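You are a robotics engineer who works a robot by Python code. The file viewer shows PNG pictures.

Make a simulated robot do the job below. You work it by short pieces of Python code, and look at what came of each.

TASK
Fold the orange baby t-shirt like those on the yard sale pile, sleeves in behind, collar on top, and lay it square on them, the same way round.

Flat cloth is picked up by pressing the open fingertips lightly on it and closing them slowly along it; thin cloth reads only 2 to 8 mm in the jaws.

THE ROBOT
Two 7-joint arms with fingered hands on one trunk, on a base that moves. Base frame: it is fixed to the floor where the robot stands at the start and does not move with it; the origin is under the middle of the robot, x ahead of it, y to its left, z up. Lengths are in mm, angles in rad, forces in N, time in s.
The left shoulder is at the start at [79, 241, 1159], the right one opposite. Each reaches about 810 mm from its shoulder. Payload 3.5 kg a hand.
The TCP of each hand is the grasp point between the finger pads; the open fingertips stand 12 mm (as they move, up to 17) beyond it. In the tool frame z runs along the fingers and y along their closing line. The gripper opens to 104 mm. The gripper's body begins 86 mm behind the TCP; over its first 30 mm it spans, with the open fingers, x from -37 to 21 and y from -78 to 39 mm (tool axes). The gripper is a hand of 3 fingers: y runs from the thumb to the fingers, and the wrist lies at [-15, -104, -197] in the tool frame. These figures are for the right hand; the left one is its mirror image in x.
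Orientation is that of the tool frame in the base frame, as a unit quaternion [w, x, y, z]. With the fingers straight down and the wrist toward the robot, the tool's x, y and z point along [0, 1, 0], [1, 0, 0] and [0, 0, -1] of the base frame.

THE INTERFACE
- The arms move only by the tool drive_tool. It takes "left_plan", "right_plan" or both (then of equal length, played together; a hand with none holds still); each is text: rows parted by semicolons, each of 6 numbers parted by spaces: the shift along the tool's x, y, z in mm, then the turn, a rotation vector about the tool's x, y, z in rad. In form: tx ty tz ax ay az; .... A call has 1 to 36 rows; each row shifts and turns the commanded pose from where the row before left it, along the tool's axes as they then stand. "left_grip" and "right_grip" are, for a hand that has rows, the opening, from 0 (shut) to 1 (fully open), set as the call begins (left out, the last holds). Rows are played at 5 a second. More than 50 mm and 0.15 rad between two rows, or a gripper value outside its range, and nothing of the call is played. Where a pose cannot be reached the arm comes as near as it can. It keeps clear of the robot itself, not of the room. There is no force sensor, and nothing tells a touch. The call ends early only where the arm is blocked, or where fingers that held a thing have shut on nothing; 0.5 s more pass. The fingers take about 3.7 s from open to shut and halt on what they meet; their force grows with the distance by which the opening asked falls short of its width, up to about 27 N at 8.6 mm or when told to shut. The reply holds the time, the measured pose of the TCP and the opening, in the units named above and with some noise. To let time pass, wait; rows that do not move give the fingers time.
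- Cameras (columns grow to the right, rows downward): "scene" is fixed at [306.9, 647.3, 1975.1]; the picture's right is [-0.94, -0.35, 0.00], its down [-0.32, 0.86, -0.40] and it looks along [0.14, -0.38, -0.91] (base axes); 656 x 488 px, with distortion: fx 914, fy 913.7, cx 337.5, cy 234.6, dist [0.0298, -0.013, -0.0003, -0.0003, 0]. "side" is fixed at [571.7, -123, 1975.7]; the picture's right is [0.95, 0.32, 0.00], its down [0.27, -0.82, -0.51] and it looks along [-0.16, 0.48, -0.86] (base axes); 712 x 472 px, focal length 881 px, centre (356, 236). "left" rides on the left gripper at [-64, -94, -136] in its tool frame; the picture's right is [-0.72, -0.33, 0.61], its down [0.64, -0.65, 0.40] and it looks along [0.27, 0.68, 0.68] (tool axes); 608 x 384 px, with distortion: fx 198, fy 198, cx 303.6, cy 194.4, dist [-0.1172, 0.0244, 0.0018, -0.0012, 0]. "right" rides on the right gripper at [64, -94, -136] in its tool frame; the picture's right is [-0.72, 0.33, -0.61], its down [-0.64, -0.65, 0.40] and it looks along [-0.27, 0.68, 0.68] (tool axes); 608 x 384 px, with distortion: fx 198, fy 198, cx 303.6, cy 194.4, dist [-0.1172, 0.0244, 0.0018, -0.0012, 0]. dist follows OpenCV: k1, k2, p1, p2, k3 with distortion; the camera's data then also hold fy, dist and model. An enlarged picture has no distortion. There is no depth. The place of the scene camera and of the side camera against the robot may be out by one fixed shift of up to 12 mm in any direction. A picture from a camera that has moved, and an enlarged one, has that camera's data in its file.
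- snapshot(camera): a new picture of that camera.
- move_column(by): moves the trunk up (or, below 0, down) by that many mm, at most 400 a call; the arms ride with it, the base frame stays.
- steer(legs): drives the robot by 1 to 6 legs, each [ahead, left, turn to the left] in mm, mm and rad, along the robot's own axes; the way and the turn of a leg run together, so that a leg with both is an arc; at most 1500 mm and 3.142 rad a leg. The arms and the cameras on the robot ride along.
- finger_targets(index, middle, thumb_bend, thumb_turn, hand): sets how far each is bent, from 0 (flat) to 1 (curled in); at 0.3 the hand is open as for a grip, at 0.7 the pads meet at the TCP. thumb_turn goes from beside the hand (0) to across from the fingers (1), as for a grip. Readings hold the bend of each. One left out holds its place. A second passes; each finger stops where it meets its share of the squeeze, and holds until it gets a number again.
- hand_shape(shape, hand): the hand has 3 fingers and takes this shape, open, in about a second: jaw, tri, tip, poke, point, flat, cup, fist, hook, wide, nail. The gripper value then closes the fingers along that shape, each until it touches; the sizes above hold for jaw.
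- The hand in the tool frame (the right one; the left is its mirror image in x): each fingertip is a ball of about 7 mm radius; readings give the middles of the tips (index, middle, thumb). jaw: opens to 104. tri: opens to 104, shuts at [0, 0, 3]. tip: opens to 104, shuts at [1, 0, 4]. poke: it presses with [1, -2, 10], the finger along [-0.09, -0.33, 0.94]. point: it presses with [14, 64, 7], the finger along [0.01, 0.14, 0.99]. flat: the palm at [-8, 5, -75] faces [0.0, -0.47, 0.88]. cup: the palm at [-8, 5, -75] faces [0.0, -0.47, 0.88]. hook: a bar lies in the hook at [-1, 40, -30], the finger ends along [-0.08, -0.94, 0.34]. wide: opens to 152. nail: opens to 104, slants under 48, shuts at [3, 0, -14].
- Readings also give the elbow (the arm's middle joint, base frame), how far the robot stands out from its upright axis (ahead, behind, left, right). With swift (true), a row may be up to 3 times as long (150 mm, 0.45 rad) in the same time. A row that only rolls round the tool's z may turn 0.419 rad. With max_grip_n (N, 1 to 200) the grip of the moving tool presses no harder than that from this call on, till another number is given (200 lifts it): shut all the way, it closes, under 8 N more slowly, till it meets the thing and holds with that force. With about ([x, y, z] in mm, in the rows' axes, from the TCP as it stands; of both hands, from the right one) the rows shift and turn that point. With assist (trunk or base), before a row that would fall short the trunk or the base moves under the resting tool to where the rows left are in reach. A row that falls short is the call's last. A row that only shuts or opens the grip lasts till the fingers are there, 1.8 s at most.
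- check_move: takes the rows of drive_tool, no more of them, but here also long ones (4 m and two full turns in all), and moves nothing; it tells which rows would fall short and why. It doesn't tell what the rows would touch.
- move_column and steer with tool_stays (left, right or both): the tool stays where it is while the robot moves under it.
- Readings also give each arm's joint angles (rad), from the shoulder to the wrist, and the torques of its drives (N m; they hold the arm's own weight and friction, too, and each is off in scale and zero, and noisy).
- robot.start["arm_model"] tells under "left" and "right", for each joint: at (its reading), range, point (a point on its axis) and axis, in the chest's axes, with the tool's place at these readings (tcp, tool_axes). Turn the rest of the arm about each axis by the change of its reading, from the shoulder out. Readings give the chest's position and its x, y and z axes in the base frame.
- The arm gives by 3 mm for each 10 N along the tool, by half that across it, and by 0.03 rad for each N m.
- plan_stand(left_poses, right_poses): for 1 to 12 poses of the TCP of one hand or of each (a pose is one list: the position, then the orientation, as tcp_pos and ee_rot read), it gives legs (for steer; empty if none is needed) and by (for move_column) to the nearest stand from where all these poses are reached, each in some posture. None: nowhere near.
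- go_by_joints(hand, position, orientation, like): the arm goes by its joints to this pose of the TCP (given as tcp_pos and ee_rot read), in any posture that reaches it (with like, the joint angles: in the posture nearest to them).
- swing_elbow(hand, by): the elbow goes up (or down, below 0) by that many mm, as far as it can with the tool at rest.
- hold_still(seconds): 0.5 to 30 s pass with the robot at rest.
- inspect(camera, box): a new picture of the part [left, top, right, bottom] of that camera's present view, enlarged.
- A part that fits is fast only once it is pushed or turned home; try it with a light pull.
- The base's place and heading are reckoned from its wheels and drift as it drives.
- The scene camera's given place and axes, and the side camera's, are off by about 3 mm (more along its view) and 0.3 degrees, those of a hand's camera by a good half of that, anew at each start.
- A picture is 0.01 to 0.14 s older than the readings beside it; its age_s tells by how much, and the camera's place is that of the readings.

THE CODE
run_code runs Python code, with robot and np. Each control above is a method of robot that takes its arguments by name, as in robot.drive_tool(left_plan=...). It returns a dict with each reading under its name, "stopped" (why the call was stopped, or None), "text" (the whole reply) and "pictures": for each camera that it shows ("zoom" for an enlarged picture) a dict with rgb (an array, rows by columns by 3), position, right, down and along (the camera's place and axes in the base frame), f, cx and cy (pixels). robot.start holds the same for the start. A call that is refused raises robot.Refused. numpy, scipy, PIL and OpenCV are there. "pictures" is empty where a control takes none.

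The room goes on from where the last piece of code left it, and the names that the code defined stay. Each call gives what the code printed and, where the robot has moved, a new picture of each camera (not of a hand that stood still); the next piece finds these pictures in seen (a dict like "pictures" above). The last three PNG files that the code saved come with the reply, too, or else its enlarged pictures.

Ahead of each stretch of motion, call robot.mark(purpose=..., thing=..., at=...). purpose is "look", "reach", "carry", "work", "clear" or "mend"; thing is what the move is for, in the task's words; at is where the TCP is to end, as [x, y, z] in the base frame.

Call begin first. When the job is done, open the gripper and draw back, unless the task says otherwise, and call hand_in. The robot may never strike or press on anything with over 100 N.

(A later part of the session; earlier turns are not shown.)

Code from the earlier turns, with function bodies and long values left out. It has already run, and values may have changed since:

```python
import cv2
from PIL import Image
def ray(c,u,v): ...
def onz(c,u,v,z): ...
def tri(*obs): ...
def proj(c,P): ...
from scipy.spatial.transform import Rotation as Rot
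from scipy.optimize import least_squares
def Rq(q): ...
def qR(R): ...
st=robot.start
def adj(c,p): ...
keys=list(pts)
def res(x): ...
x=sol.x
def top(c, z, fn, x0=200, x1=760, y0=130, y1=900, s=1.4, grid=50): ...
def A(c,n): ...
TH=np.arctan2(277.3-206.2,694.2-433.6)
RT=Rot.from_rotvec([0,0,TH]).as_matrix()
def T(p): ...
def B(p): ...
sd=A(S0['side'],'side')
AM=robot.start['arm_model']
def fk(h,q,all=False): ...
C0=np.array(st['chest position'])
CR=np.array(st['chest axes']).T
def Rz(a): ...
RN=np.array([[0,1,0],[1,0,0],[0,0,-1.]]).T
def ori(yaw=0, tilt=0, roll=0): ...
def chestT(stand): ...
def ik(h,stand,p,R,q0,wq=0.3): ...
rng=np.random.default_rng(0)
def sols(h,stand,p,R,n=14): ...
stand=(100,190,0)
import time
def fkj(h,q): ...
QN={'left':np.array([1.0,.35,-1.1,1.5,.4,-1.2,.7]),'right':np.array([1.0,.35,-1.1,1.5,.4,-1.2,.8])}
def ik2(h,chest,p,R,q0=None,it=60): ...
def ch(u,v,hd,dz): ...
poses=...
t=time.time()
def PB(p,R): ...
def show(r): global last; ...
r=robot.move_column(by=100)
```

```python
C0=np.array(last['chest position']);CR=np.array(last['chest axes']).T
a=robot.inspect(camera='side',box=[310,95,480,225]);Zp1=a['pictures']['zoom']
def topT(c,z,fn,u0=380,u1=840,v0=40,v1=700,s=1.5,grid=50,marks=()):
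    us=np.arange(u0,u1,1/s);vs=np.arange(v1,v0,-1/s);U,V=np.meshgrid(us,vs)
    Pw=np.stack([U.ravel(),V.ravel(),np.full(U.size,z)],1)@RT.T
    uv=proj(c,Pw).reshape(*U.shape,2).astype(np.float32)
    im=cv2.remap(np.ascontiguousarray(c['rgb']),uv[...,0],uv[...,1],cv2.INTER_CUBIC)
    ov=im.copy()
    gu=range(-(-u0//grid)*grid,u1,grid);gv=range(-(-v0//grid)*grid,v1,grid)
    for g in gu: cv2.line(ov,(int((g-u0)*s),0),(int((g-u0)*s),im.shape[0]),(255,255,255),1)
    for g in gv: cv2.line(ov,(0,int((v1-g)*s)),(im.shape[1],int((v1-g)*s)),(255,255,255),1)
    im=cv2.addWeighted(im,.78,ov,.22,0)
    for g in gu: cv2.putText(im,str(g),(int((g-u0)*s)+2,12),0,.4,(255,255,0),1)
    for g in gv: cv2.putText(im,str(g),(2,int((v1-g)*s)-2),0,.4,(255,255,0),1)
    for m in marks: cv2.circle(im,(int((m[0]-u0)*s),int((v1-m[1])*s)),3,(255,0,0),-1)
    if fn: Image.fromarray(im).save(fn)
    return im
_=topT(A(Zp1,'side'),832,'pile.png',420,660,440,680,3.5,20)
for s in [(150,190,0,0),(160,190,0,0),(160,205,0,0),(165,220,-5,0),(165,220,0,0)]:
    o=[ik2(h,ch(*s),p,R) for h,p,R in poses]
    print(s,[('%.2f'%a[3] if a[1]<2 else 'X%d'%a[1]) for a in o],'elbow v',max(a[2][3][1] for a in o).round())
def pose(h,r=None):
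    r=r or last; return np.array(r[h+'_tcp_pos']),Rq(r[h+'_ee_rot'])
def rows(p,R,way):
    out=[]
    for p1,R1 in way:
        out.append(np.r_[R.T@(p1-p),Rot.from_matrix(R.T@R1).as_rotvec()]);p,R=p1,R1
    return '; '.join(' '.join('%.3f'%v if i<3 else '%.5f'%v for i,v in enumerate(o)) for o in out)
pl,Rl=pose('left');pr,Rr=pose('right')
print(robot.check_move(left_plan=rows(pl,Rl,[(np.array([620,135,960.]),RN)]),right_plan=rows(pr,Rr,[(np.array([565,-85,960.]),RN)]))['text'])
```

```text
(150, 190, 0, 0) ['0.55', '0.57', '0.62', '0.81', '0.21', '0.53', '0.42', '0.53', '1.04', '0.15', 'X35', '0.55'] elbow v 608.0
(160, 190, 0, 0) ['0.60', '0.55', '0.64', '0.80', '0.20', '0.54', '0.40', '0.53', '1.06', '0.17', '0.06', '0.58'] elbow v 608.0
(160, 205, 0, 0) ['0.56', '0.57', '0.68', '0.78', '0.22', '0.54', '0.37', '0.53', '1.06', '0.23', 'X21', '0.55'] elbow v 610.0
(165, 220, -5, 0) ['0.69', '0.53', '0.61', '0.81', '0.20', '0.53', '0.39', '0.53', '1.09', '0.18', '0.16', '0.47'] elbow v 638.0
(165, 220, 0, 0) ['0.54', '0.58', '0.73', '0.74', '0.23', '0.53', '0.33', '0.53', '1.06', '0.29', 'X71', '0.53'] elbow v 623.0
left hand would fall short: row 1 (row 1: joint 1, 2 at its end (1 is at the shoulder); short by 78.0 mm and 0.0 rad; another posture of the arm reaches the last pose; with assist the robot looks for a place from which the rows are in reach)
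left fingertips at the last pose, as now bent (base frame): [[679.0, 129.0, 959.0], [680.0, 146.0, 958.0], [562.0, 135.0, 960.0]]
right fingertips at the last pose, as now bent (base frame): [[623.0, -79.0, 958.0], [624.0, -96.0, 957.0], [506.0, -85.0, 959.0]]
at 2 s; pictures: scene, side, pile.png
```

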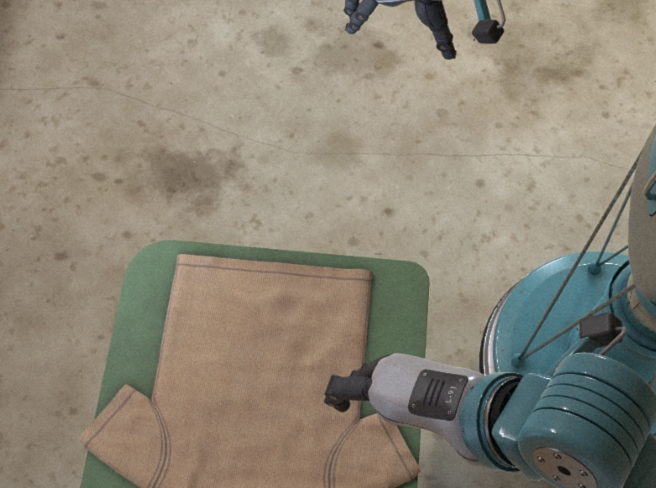

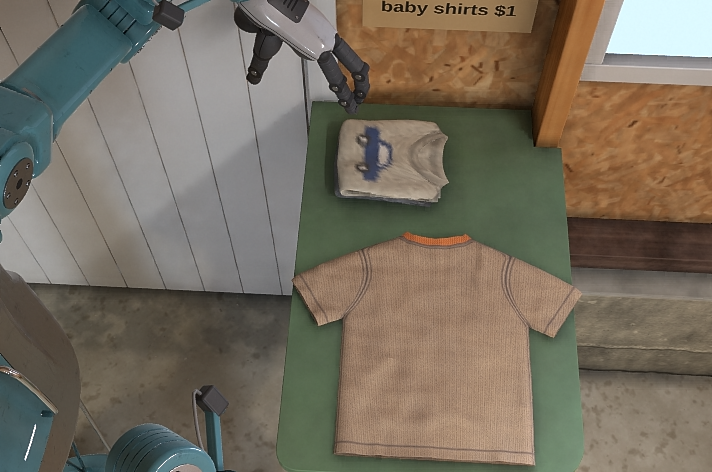

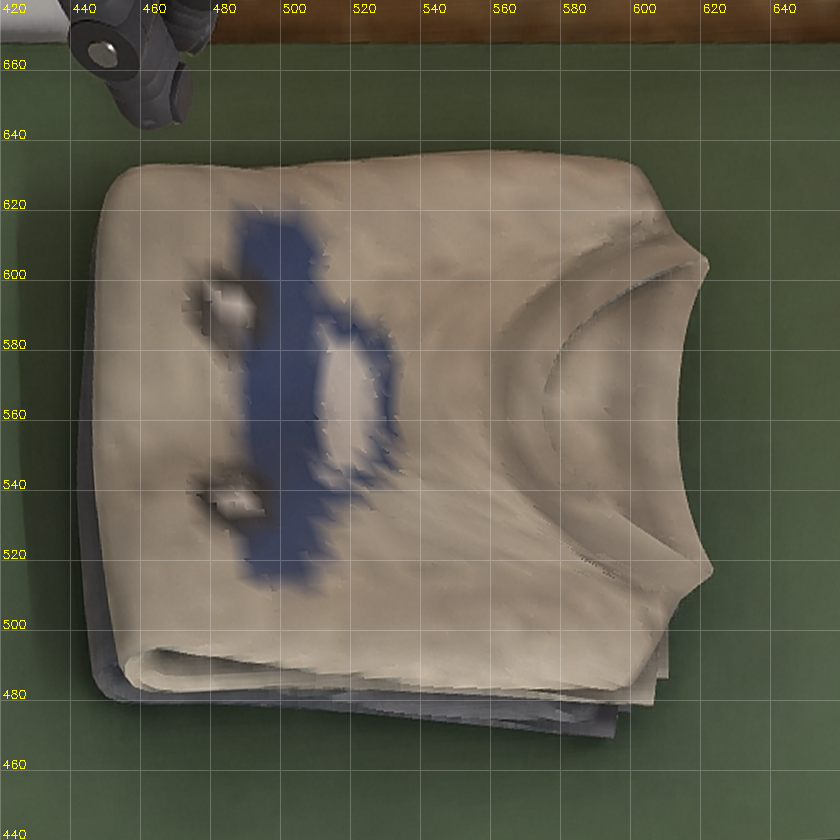

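```python
def interp(p0,R0,p1,R1,n,ease=True):
    rv=Rot.from_matrix(R0.T@R1).as_rotvec();out=[]
    for i in range(1,n+1):
        s=i/n
        if ease: s=.5*s+.5*(1-np.cos(np.pi*s))/2
        out.append((p0+(p1-p0)*s,R0@Rot.from_rotvec(rv*s).as_matrix()))
    return out
STAND=np.array([152,195,0.])
def rel(p): return np.array(p,float)-STAND+[3,1.6,0]
hR=rel((715,108,960));hL=rel((755,330,960))
qL,e,P,m=ik2('left',(C0,CR),hL,ori(-20));print(qL,e,P[3],m)
qR_,e,P,m=ik2('right',(C0,CR),hR,ori(0));print(qR_,e,P[3],m)
robot.mark(purpose='reach',thing='orange t-shirt, far side edge and sleeve',at=B((715,108,960)).round().tolist())
r=robot.drive_tool(right_plan=rows(pr,Rr,interp(pr,Rr,hR,ori(0),8)),right_grip=0.34);show(r)
r=robot.go_by_joints(hand='left',position=hL.tolist(),orientation=qR(ori(-20)),like=qL.tolist());show(r)
```

```text
[ 1.133  0.503 -1.075  1.432  0.802 -1.123  0.477] 1.931702303084747e-13 [ 297.923  363.788 1132.678] 0.8842649887844998
[ 1.15   0.4   -1.206  1.604  0.537 -1.41   1.085] 1.2018083956954506e-13 [ 308.725 -333.24  1128.506] 0.5973973552453851
t 3.9 stopped None
left T [ 428.7  371.8 1216.1] w 103.6 q [-0.082, 1.251, 1.077, 2.131, 1.51, -1.887, 0.29] elb [ 191.9  502.2 1189. ]
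   tips [[-6.1, 57.6, 2.8], [10.6, 59.0, 3.5], [0.6, -59.0, 1.8]] bend [0.3, 0.3, 0.3, 0.97] tq [3.94, 11.83, 3.14, -0.35, -0.14, 0.59, 0.08]
right T [ 523.7 -231.6  960.6] w 33.9 q [1.218, 0.419, -1.3, 1.597, 0.593, -1.368, 1.141] elb [ 214.  -408.7 1146. ]
   tips [[6.0, 24.5, 3.9], [-10.7, 25.1, 3.5], [0.2, -24.6, 3.3]] bend [0.56, 0.56, 0.57, 1.0] tq [13.73, 0.43, 5.53, 2.29, -0.52, 0.27, 0.14]
chest [31.3, -0.1, 1262.5] [0.9962, 0.0, -0.0867] base [2.9, 1.6, -0.001] [-356.0, 398.0] [630.0, 240.0, 600.0, 410.0]
t 7.7 stopped None
left T [620.6 -27.5 960. ] w 103.6 q [1.133, 0.503, -1.075, 1.431, 0.799, -1.122, 0.475] elb [ 383.3  272.7 1132.1]
   tips [[-6.1, 57.6, 2.8], [10.6, 59.0, 3.5], [0.6, -59.0, 1.8]] bend [0.3, 0.3, 0.3, 0.97] tq [17.95, 0.24, 4.87, 2.08, -0.08, 0.63, 0.04]
right T [ 523.2 -231.1  961.1] w 33.9 q [1.222, 0.421, -1.3, 1.604, 0.595, -1.375, 1.145] elb [ 214.  -408.7 1145. ]
   tips [[6.0, 24.5, 3.9], [-10.7, 25.1, 3.5], [0.2, -24.6, 3.3]] bend [0.56, 0.56, 0.57, 1.0] tq [14.32, 0.92, 5.64, 1.98, -0.46, 0.28, 0.08]
chest [31.4, 0.1, 1260.9] [0.9962, 0.0, -0.0874] base [2.9, 1.6, -0.001] [-356.0, 398.0] [680.0, 240.0, 440.0, 410.0]
at 8 s; pictures: scene, right, left, side
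```

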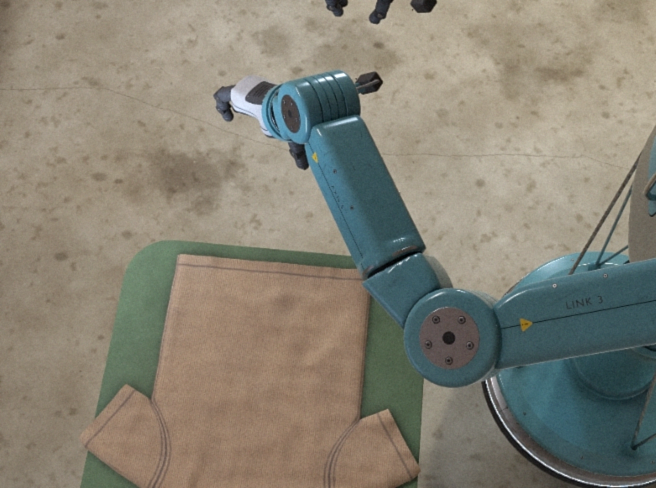

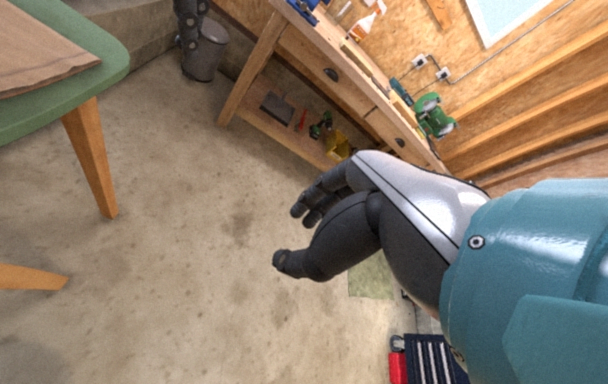

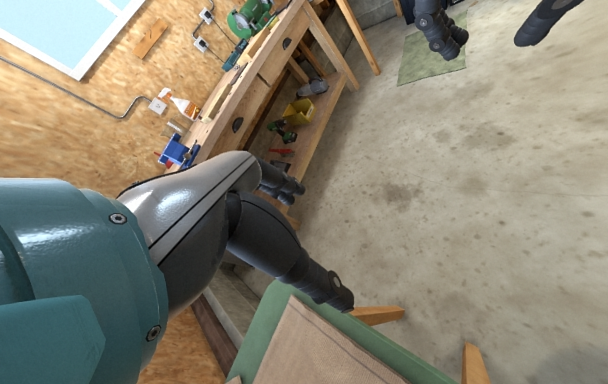

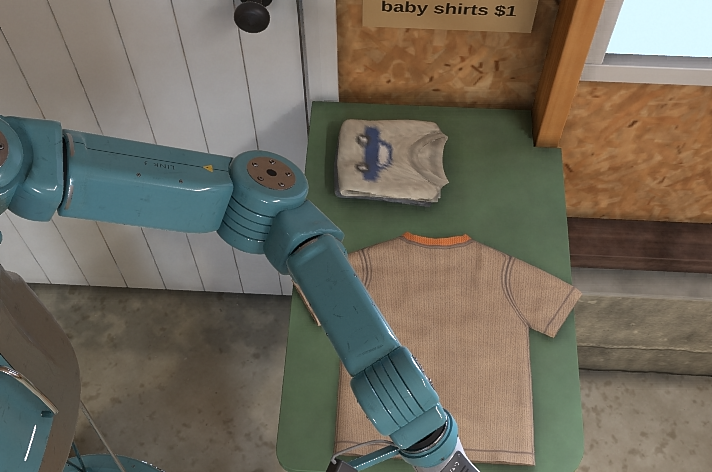

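```python
o,d=ray(sd,252,14)
for vv in(640,660,680): 
    oT,dT=RT.T@o,RT.T@d;print('knob',(oT+dT*(vv-oT[1])/dT[1]).round())
bx,by,bh=last['robot x, y, heading']
dth=TH-bh;dd=Rz(-bh)@(B(STAND)-[bx,by,0]);leg=Rz(-dth/2)@dd*(dth/2)/np.sin(dth/2)
print(leg,dth)
robot.mark(purpose='reach',thing='orange t-shirt, far side edge and sleeve',at=B((755,330,960)).round().tolist())
r=robot.steer(legs=[[float(leg[0]),float(leg[1]),float(dth)]]);show(r)
print(T(r['robot x, y, heading'][:2]+[0]))
```

```text
knob [ 322.  640. 1056.]
knob [ 318.  660. 1035.]
knob [ 313.  680. 1015.]
[121.932 212.95    0.   ] 0.2673494549105446
t 10.0 stopped None
left T [749.  331.5 960.3] w 103.6 q [1.133, 0.501, -1.073, 1.431, 0.801, -1.124, 0.475] elb [ 437.4  554.4 1132. ]
   tips [[-6.1, 57.6, 2.8], [10.6, 59.0, 3.5], [0.6, -59.0, 1.8]] bend [0.3, 0.3, 0.3, 0.97] tq [17.61, 1.09, 4.68, 2.18, -0.22, 0.55, 0.07]
right T [711.1 109.1 960.9] w 33.9 q [1.22, 0.421, -1.3, 1.604, 0.593, -1.375, 1.145] elb [ 462.6 -147.  1145. ]
   tips [[6.0, 24.5, 3.9], [-10.7, 25.1, 3.5], [0.2, -24.6, 3.3]] bend [0.56, 0.56, 0.57, 1.0] tq [13.93, 0.46, 5.69, 2.13, -0.42, 0.25, 0.12]
chest [120.4, 227.5, 1261.0] [0.9578, 0.2739, -0.0874] base [91.8, 223.0, 0.278] [-355.0, 399.0] [680.0, 240.0, 440.0, 410.0]
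[147.3 191.    0. ]
at 10 s; pictures: scene, right, left, side
```

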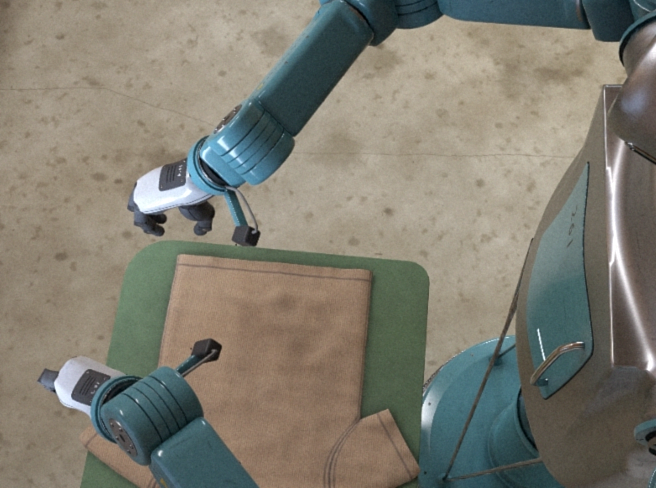

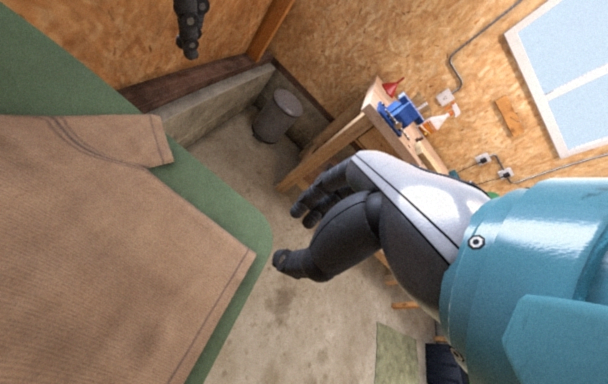

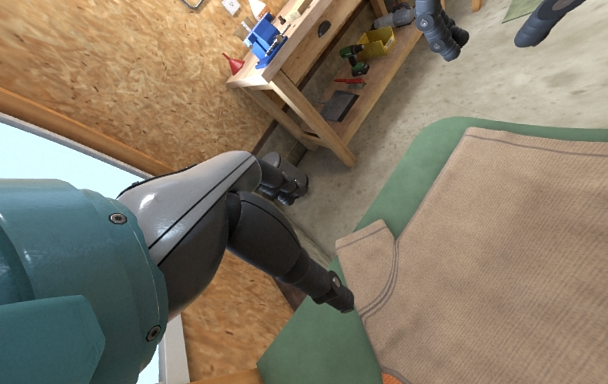

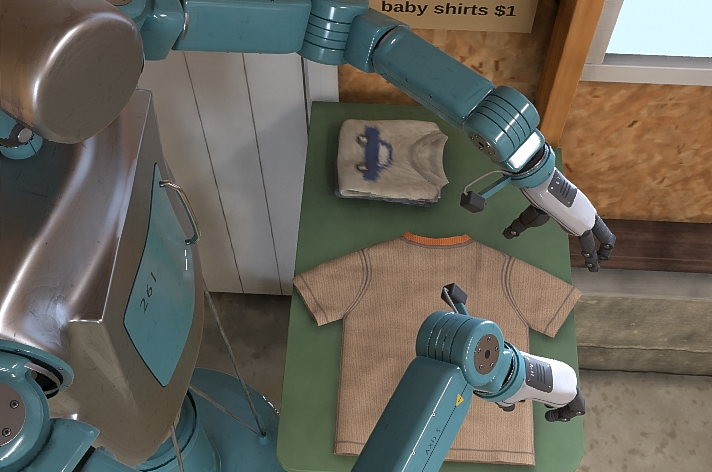

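```python
S1=dict(seen)
R1=robot.inspect(camera='right',box=[100,90,300,280])['pictures']['zoom']
L1=robot.inspect(camera='left',box=[310,110,510,280])['pictures']['zoom']
PT={k:p for k,p in zip(keys,x[27:].reshape(-1,3))}
for k in('hem_far','pit_far','cuff_far_low','cuff_far_top'):
    print(k,proj(A(R1,'right'),PT[k]),proj(A(L1,'left'),PT[k]))
```

```text
hem_far [[428.717 319.873]] [[421.751  45.972]]
pit_far [[217.093 161.89 ]] [[248.954 282.581]]
cuff_far_low [[272.837 149.736]] [[219.356 240.564]]
cuff_far_top [[239.586  61.99 ]] [[125.317 284.054]]
at 10 s; pictures: 025_zoom.png, 026_zoom.png
```

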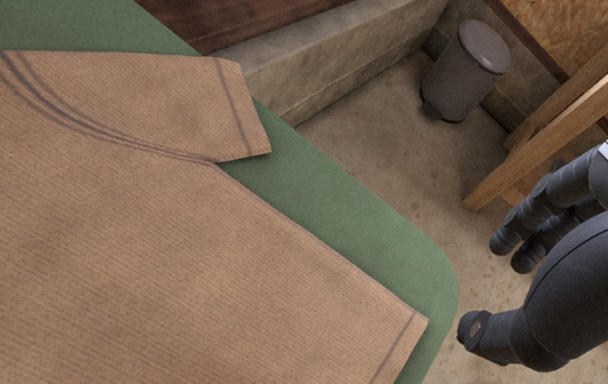

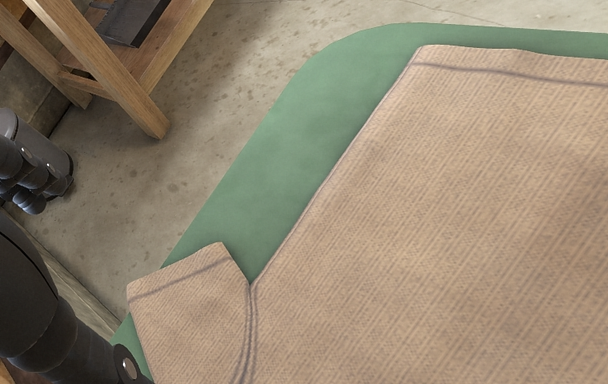

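```python
ob={'hem_far':((428,319),(417,47)),'pit_far':((216,163),(252,285)),'cuff_far_low':((271,151),(220,242)),'cuff_far_top':((238,63),(126,285))}
for k,(a,b) in ob.items():
    p,e=tri((A(R1,'right'),*a),(A(L1,'left'),*b));p2,e2=tri((R1,*a),(L1,*b));print(k,T(p),e,T(p2),e2,T(PT[k]))
print(T(R1['position']),T(L1['position']))
```

```text
hem_far [744.5  85.  799.2] [0.8, 0.8] [745.6  83.  797.1] [0.9, 0.9] [742.7  84.8 801. ]
pit_far [743.4 288.1 799.5] [0.7, 0.7] [744.7 287.2 796.9] [0.8, 0.8] [745.  287.9 800.4]
cuff_far_low [778.7 273.6 801.5] [0.3, 0.3] [780.3 272.7 798.7] [0.2, 0.2] [779.3 273.  803.3]
cuff_far_top [825.3 347.4 800.9] [0.3, 0.3] [827.6 347.2 797.6] [0.2, 0.2] [826.1 347.  802. ]
[ 616.5  171.4 1095.9] [ 639.3  302.1 1095.9]
at 10 s; pictures: none, as the robot has not moved
```

```python
def poseT(h,r=None):
    p,R=pose(h,r);return RT.T@p,RT.T@R
CMD={h:poseT(h) for h in('left','right')}
def go(L=None,R=None,lg=None,rg=None,check=False,quiet=False,**kw):
    a={}
    if L is not None and R is not None:
        n=max(len(L),len(R));L=L+[L[-1]]*(n-len(L));R=R+[R[-1]]*(n-len(R))
    if L is not None: a['left_plan']=rows(*CMD['left'],L)
    if R is not None: a['right_plan']=rows(*CMD['right'],R)
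    if check:
        print(robot.check_move(**a)['text']);return
    if lg is not None:a['left_grip']=lg
    if rg is not None:a['right_grip']=rg
    r=robot.drive_tool(**a,**kw)
    if L is not None: CMD['left']=L[-1]
    if R is not None: CMD['right']=R[-1]
    global last;last=r
    if not quiet: show(r)
    for h in CMD:
        p,Rm=poseT(h,r);print('  ',h,'dev',(p-CMD[h][0]).round(1),Rot.from_matrix(Rm@CMD[h][1].T).as_rotvec().round(3),'w',r[h+'_width'],'tq',r[h+'_joint torques'])
    if r['stopped']: print('STOPPED',r['text'])
    return r
def to(h,p,R,n,ease=True): return interp(*CMD[h],np.array(p,float),R,n,ease)
robot.mark(purpose='reach',thing='orange t-shirt, far side edge and sleeve',at=B((781,314,807)).round().tolist())
r=go(L=to('left',(781.4,313.8,818),ori(-32),11),R=to('right',(731.5,108,818),ori(0),11),lg=0.34)
S2=r['pictures']
R2=robot.inspect(camera='right',box=[190,170,380,310])['pictures']['zoom']
L2=robot.inspect(camera='left',box=[240,160,430,300])['pictures']['zoom']
```

```text
t 12.7 stopped None
left T [781.5 314.6 817.4] w 35.0 q [1.058, 0.197, -1.082, 0.688, 1.07, -0.689, -0.22] elb [ 448.6  466.4 1100. ]
   tips [[-6.2, 25.2, 4.3], [11.1, 25.0, 3.3], [0.1, -25.2, 3.0]] bend [0.56, 0.56, 0.57, 1.0] tq [18.95, -0.71, 2.69, 2.46, 0.18, 0.64, 0.07]
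right T [731.7 108.8 818.1] w 33.9 q [1.038, 0.281, -1.381, 1.182, 0.422, -1.012, 1.148] elb [ 445.1 -104.9 1091. ]
   tips [[6.0, 24.5, 3.9], [-10.7, 25.1, 3.5], [0.2, -24.6, 3.3]] bend [0.56, 0.56, 0.57, 1.0] tq [14.0, -0.04, 4.52, 2.73, -0.4, 0.19, 0.08]
chest [120.5, 228.3, 1260.7] [0.9577, 0.274, -0.0877] base [91.9, 223.3, 0.278] [-355.0, 399.0] [700.0, 240.0, 350.0, 370.0]
   left dev [ 0.1  0.8 -0.6] [0.001 0.003 0.004] w 35.0 tq [18.95, -0.71, 2.69, 2.46, 0.18, 0.64, 0.07]
   right dev [0.2 0.8 0.1] [0.    0.003 0.002] w 33.9 tq [14.0, -0.04, 4.52, 2.73, -0.4, 0.19, 0.08]
at 13 s; pictures: scene, right, left, side, 028_zoom.png, 029_zoom.png
```

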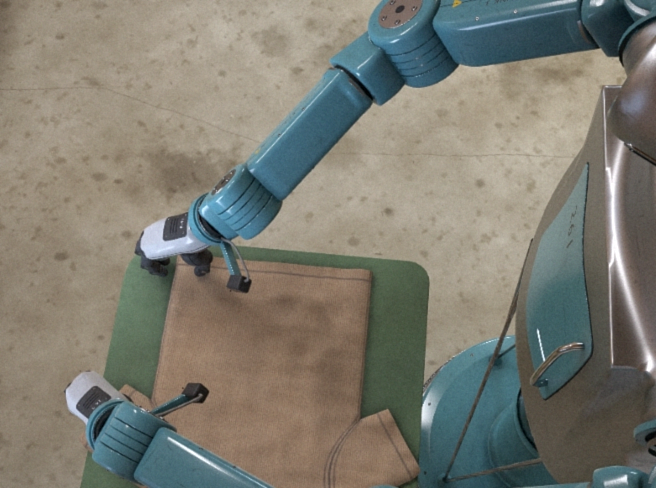

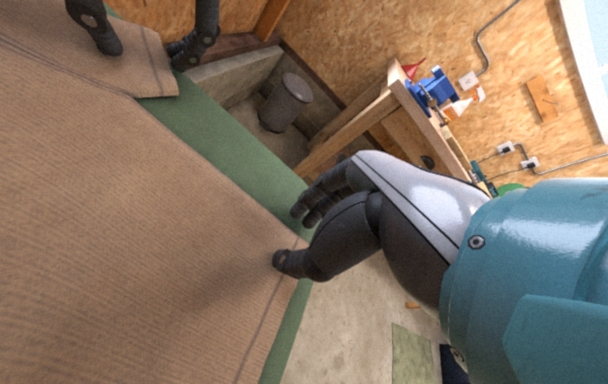

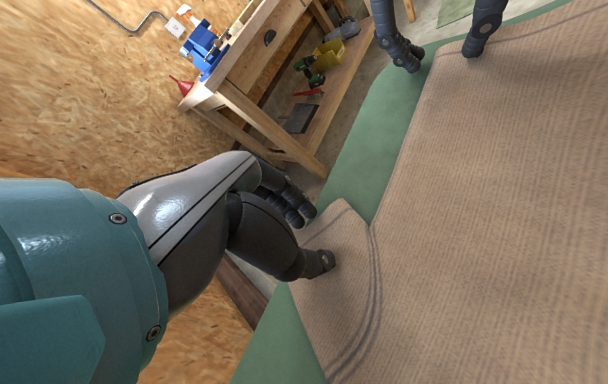

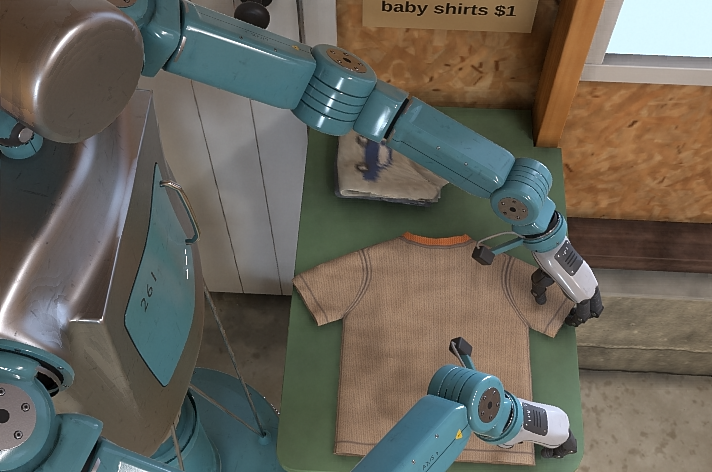

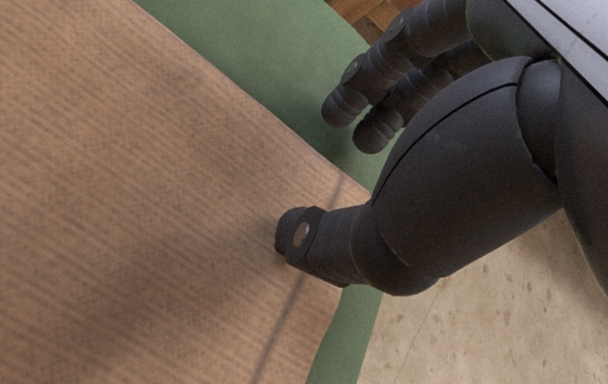

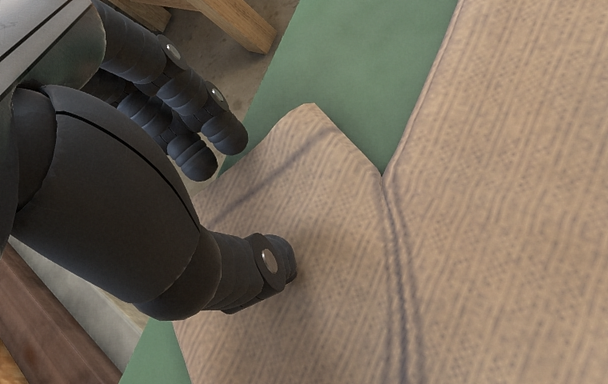

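```python
print('cuff low',[ (T(p),e) for p,e in [tri((A(L2,'left'),312,103),(A(S2['right'],'right'),178,95)),tri((L2,312,103),(S2['right'],178,95)),tri((L2,312,103),(L1,220,242),(R1,271,151))]])
print('pit',[ (T(p),e) for p,e in [tri((A(L2,'left'),383,177),(A(S2['right'],'right'),134,97)),tri((L2,383,177),(S2['right'],134,97)),tri((L2,383,177),(L1,252,285),(R1,216,163))]])
def force(h,r,r0):
    c=np.array(r['chest position']);Rc=np.array(r['chest axes']).T
    _,_,P,J=fkj(h,np.array(r[h+'_joint angles']))
    dt=np.array(r[h+'_joint torques'])-np.array(r0[h+'_joint torques'])
    W=np.diag([.3,.3,.6,1,2,3,3])
    F=np.linalg.lstsq(W@(J[:3].T/1000),-W@dt,rcond=None)[0]
    return (RT.T@Rc@F).round(1)
r0=last
r=go(L=to('left',(781.4,313.3,809),ori(-32),3),R=to('right',(731.5,107.5,809),ori(0),3),quiet=True)
print([force(h,r,r0) for h in CMD],r['left_fingertips'],r['right_fingertips'])
```

```text
Traceback (most recent call last):
  File "code17", line 2, in <module>
    print('cuff low',[ (T(p),e) for p,e in [tri((A(L2,'left'),312,103),(A(S2['right'],'right'),178,95)),tri((L2,312,103),(S2['right'],178,95)),tri((L2,312,103),(L1,220,242),(R1,271,151))]])
                                                                          ~~^^^^^^^^^
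KeyError: 'right'
at 13 s; pictures: none, as the robot has not moved
```

```python
print(S2.keys(),seen.keys())
S2={'right':robot.snapshot(camera='right')['pictures']['right']}
print('cuff low',[ (T(p),e) for p,e in [tri((A(L2,'left'),312,103),(A(S2['right'],'right'),178,95)),tri((L2,312,103),(S2['right'],178,95)),tri((L2,312,103),(L1,220,242),(R1,271,151))]])
print('pit',[ (T(p),e) for p,e in [tri((A(L2,'left'),383,177),(A(S2['right'],'right'),134,97)),tri((L2,383,177),(S2['right'],134,97)),tri((L2,383,177),(L1,252,285),(R1,216,163))]])
def force(h,r,r0):
    c=np.array(r['chest position']);Rc=np.array(r['chest axes']).T
    _,_,P,J=fkj(h,np.array(r[h+'_joint angles']))
    dt=np.array(r[h+'_joint torques'])-np.array(r0[h+'_joint torques'])
    W=np.diag([.3,.3,.6,1,2,3,3])
    F=np.linalg.lstsq(W@(J[:3].T/1000),-W@dt,rcond=None)[0]
    return (RT.T@Rc@F).round(1)
r0=last
r=go(L=to('left',(781.4,313.3,809),ori(-32),3),R=to('right',(731.5,107.5,809),ori(0),3),quiet=True)
print([force(h,r,r0) for h in CMD],r['left_fingertips'],r['right_fingertips'])
```

```text
dict_keys([]) dict_keys(['scene', 'right', 'left', 'side'])
cuff low [(array([777.8, 272.9, 802.3]), [0.6, 0.6]), (array([779.1, 272. , 800.7]), [0.6, 0.6]), (array([779.3, 272.3, 800.7]), [0.5, 0.6, 0.5])]
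pit [(array([744.2, 288.7, 799.1]), [0.7, 0.7]), (array([745.4, 287.9, 797.5]), [0.8, 0.8]), (array([745.1, 287.5, 795.9]), [0.3, 0.9, 0.8])]
   left dev [ 0.4 -0.   3.2] [0.001 0.003 0.006] w 35.3 tq [14.71, -0.99, 1.33, 1.33, 0.09, 0.13, 0.03]
   right dev [0.1 1.8 3.8] [0.003 0.002 0.005] w 34.6 tq [10.75, -0.05, 2.99, 1.07, 0.12, 0.05, -0.02]
[array([-0.8,  1.3,  7.6]), array([-2.3, -0.9,  9.2])] [[-6.2, 25.2, 4.3], [11.1, 25.0, 3.3], [0.8, -26.1, 3.1]] [[6.0, 24.5, 3.9], [-10.7, 25.1, 3.5], [-1.1, -24.7, 3.4]]
at 14 s; pictures: scene, right, left, side
```

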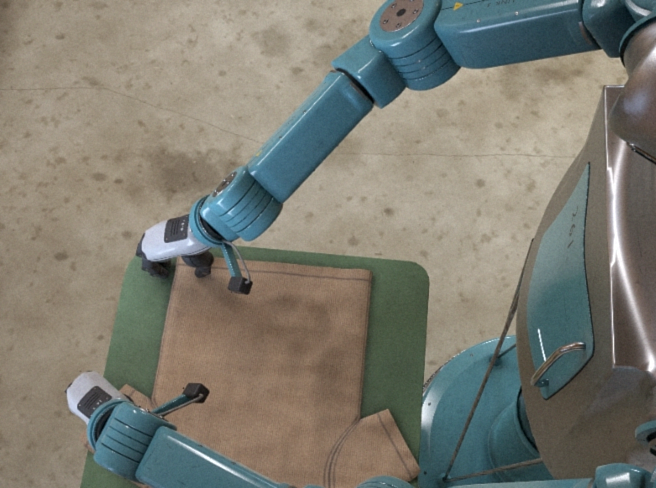

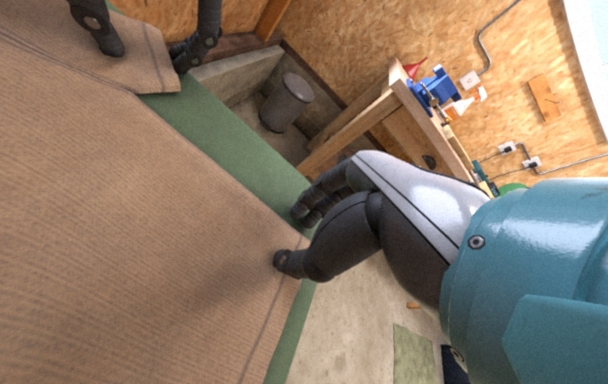

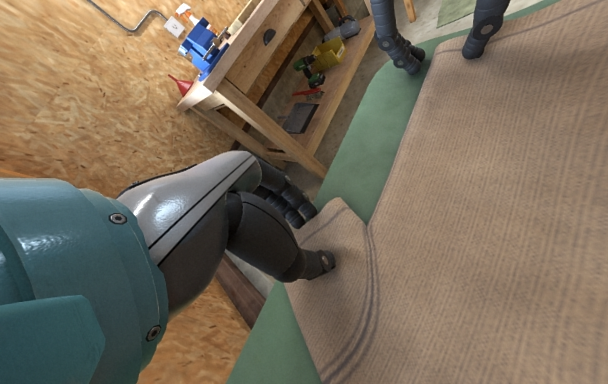

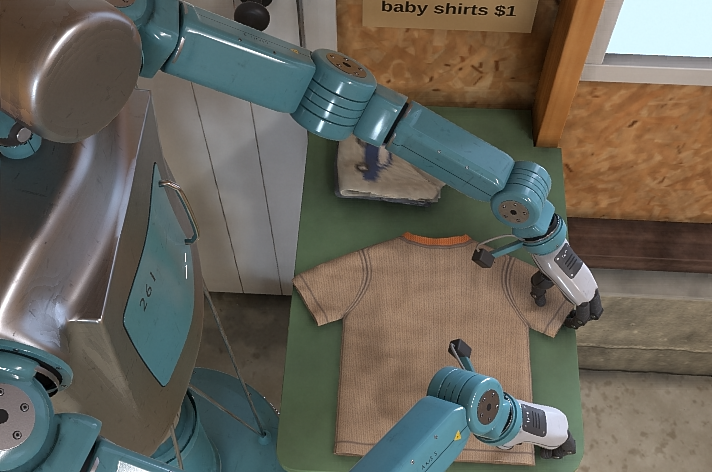

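```python
a=robot.inspect(camera='left',box=[360,10,520,110])
b=robot.inspect(camera='right',box=[70,5,230,105])
c=robot.inspect(camera='right',box=[240,180,350,290])
```

```text
at 14 s; pictures: 034_zoom.png, 035_zoom.png, 036_zoom.png
```

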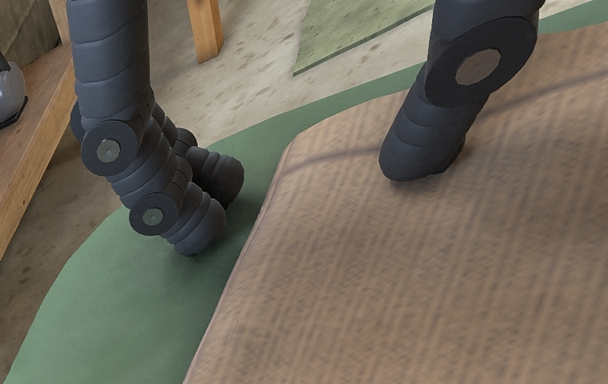

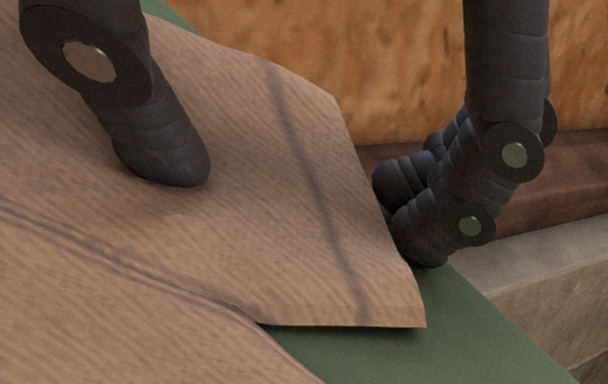

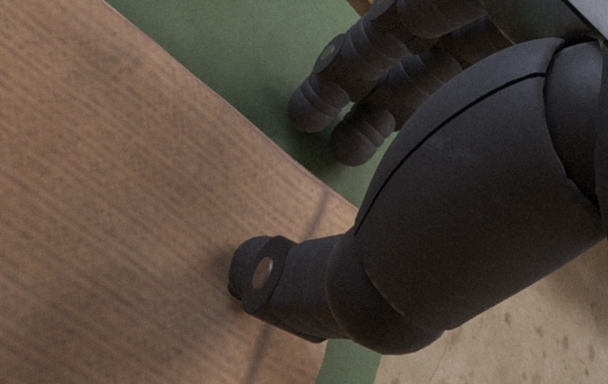

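```python
def pinch(h,yaw,shift,z,tilt=-4,n=7,hold=3,z1=None):
    p0,R0=CMD[h];d=Rz(np.radians(yaw))@[1,0,0];w=[]
    for i in range(1,n+1):
        p=p0+d*shift*i/n;p[2]=z if z1 is None else z+(z1-z)*i/n
        w.append((p,ori(yaw,tilt)))
    return w+[w[-1]]*hold
robot.mark(purpose='reach',thing='orange t-shirt, pinch far side edge and cuff',at=B((769,321,809)).round().tolist())
r=go(L=pinch('left',-32,-15,809),R=pinch('right',0,-15,809),lg=0,rg=0)
print([force(h,r,r0) for h in CMD])
a=robot.inspect(camera='left',box=[360,10,520,110])
b=robot.inspect(camera='right',box=[70,5,230,105])
c=robot.inspect(camera='right',box=[220,170,370,290])
```

```text
t 16.0 stopped None
left T [770.  320.3 812.5] w 0.0 q [1.059, 0.202, -1.093, 0.693, 1.063, -0.749, -0.206] elb [ 448.8  467.3 1100. ]
   tips [[-5.5, 4.3, 5.3], [9.3, 3.8, 5.1], [0.1, -7.4, 3.6]] bend [0.68, 0.7, 0.7, 1.0] tq [13.85, 0.54, 1.33, 1.6, 0.01, -0.25, 0.07]
right T [717.5 108.9 813.2] w 0.0 q [1.031, 0.281, -1.37, 1.19, 0.476, -1.049, 1.114] elb [ 443.9 -105.6 1089. ]
   tips [[7.3, 3.4, 3.8], [-9.0, 2.9, 4.3], [1.0, -6.0, 5.0]] bend [0.69, 0.71, 0.7, 1.0] tq [10.09, 0.58, 2.68, 1.56, 0.22, -0.09, 0.03]
chest [119.6, 227.8, 1260.8] [0.9578, 0.274, -0.0869] base [91.9, 223.3, 0.278] [-355.0, 399.0] [680.0, 240.0, 350.0, 370.0]
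   left dev [ 1.3 -0.9  3.5] [-0.004 -0.006  0.001] w 0.0 tq [13.85, 0.54, 1.33, 1.6, 0.01, -0.25, 0.07]
   right dev [1.  1.4 4.2] [-0.    -0.007  0.002] w 0.0 tq [10.09, 0.58, 2.68, 1.56, 0.22, -0.09, 0.03]
[array([ 2.2, -0.3,  5.1]), array([-0. , -0.6,  7.9])]
at 16 s; pictures: scene, right, left, side, 038_zoom.png, 039_zoom.png, 040_zoom.png
```

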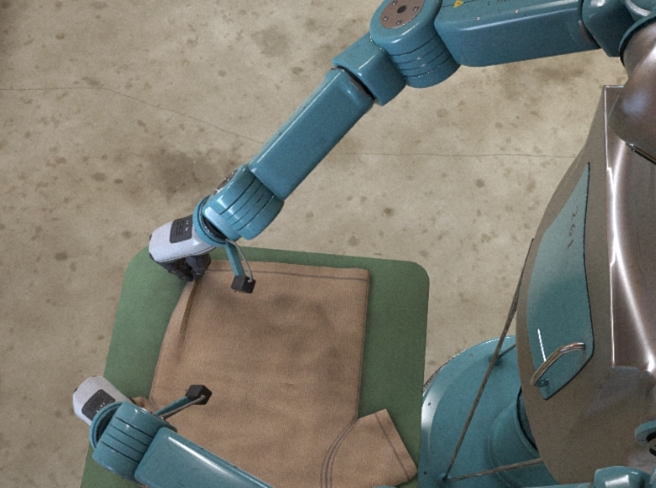

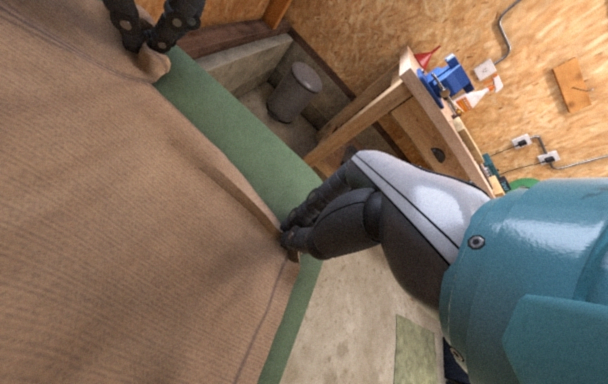

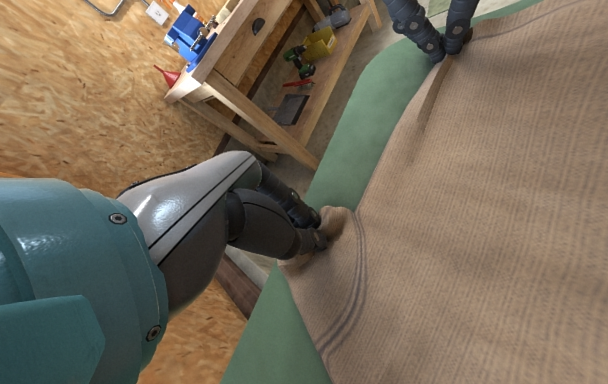

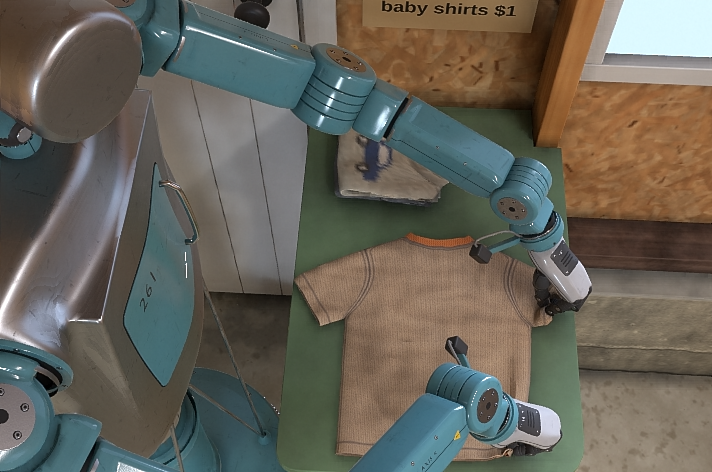

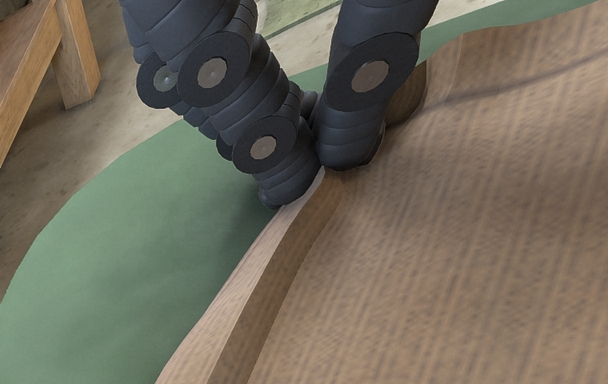

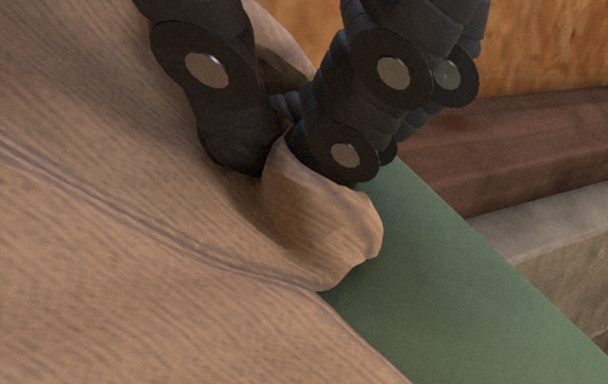

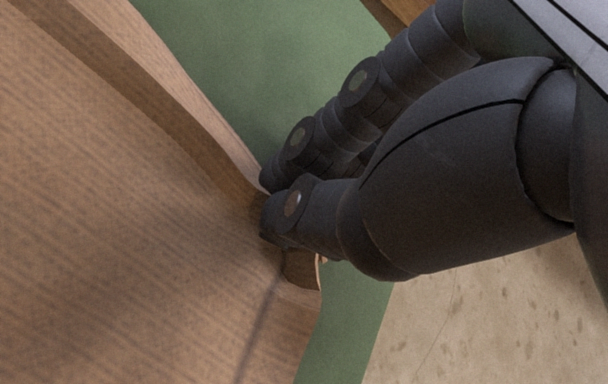

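```python
def arc(p0,p1,h,o0,o1,n):
    p0=np.array(p0,float);p1=np.array(p1,float);w=[]
    for i in range(1,n+1):
        s=i/n;th=np.pi*s;k=(1-np.cos(th))/2
        p=p0+(p1-p0)*k;p[2]+=h*np.sin(th)
        w.append((p,ori(*(np.array(o0)+(np.array(o1)-np.array(o0))*s))))
    return w
aL=arc((768.7,321.3,811),(605,320,824),68,(-32,-4),(8,25),18)
aR=arc((716.5,107.5,811),(657,108,823),28,(0,-4),(5,25),18)
go(L=aL,R=aR,check=True)
robot.mark(purpose='work',thing='orange t-shirt, fold far side and sleeve in',at=B((605,320,824)).round().tolist())
r=go(L=aL[:9],R=aR[:9])
a=robot.inspect(camera='left',box=[340,0,560,140])
b=robot.inspect(camera='right',box=[0,0,330,260])
```

```text
every row is in reach
left fingertips at the last pose, as now bent (base frame): [[508.0, 465.0, 822.0], [502.0, 479.0, 821.0], [496.0, 466.0, 818.0]]
right fingertips at the last pose, as now bent (base frame): [[607.0, 286.0, 821.0], [613.0, 271.0, 821.0], [602.0, 277.0, 817.0]]
t 18.3 stopped None
left T [687.2 321.  885.9] w 0.0 q [0.778, 0.585, -1.058, 1.747, 0.262, -1.033, 0.887] elb [ 371.8  576.5 1063. ]
   tips [[-5.5, 4.3, 5.3], [9.3, 3.8, 5.1], [0.1, -7.4, 3.6]] bend [0.68, 0.7, 0.7, 1.0] tq [13.3, 1.83, 4.18, 2.92, -0.45, 0.54, 0.04]
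right T [687.3 108.4 845.2] w 0.0 q [0.953, 0.445, -1.421, 1.597, 0.112, -1.145, 1.368] elb [ 419.3 -153.8 1078. ]
   tips [[7.4, 1.9, 4.2], [-9.0, 3.4, 4.6], [0.2, -5.3, 2.9]] bend [0.7, 0.71, 0.7, 1.0] tq [12.75, 0.02, 5.21, 2.58, -0.47, 0.14, 0.03]
chest [120.8, 228.3, 1260.7] [0.9577, 0.274, -0.088] base [91.9, 223.3, 0.278] [-355.0, 399.0] [580.0, 240.0, 460.0, 410.0]
   left dev [0.4 0.4 0.4] [ 0.    -0.001 -0.   ] w 0.0 tq [13.3, 1.83, 4.18, 2.92, -0.45, 0.54, 0.04]
   right dev [0.5 0.7 0.2] [-0.003  0.    -0.002] w 0.0 tq [12.75, 0.02, 5.21, 2.58, -0.47, 0.14, 0.03]
at 19 s; pictures: scene, right, left, side, 044_zoom.png, 045_zoom.png
```

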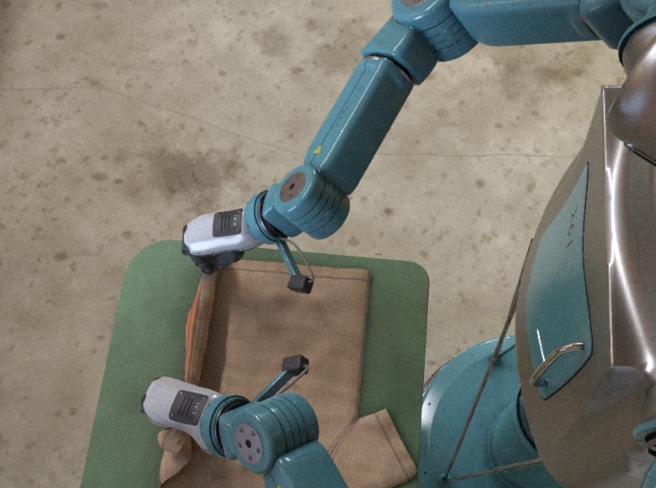

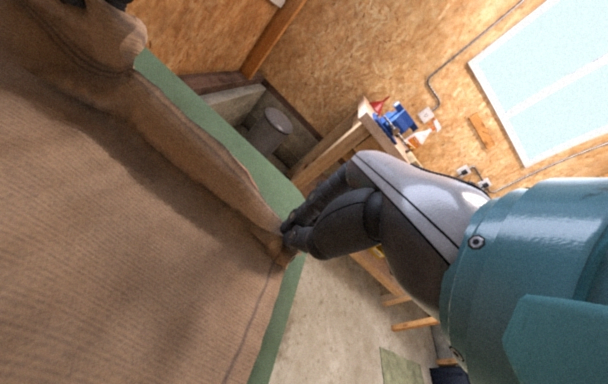

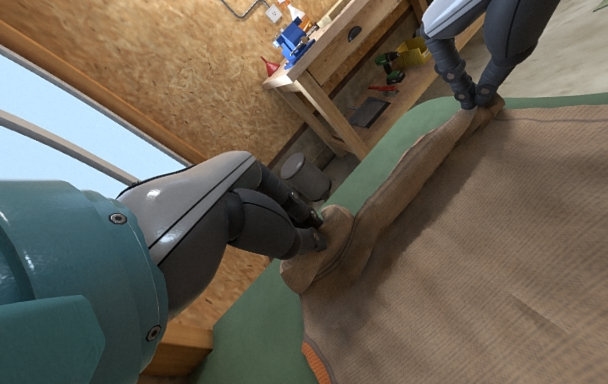

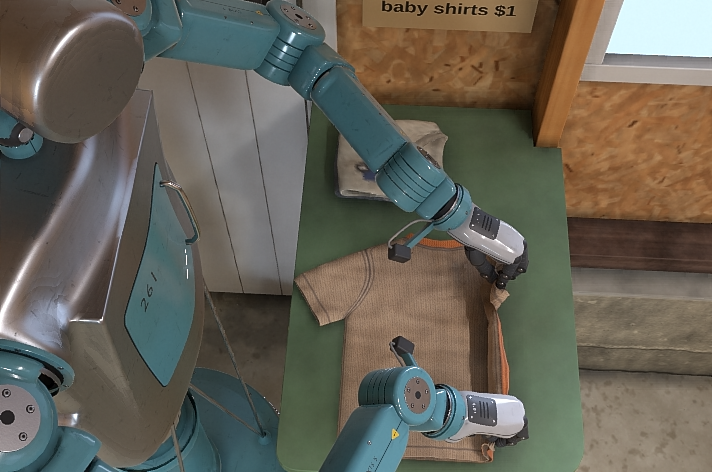

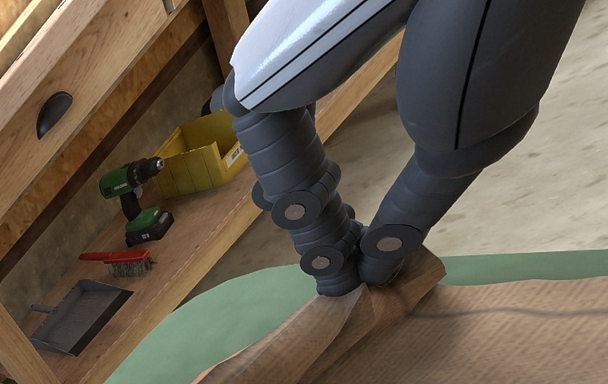

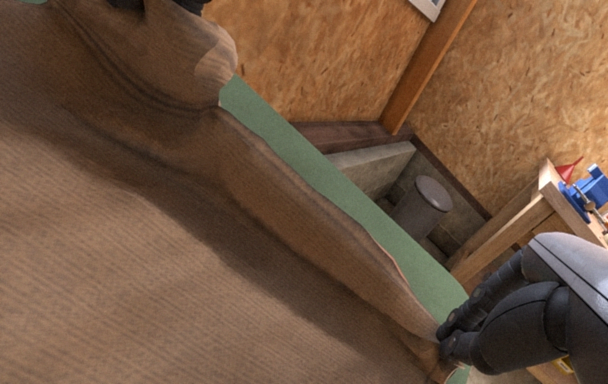

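```python
a=robot.inspect(camera='side',box=[420,230,580,400])
b=robot.inspect(camera='scene',box=[130,240,290,400])
c=robot.inspect(camera='side',box=[440,390,560,472])
```

```text
at 19 s; pictures: 047_zoom.png, 048_zoom.png, 049_zoom.png
```

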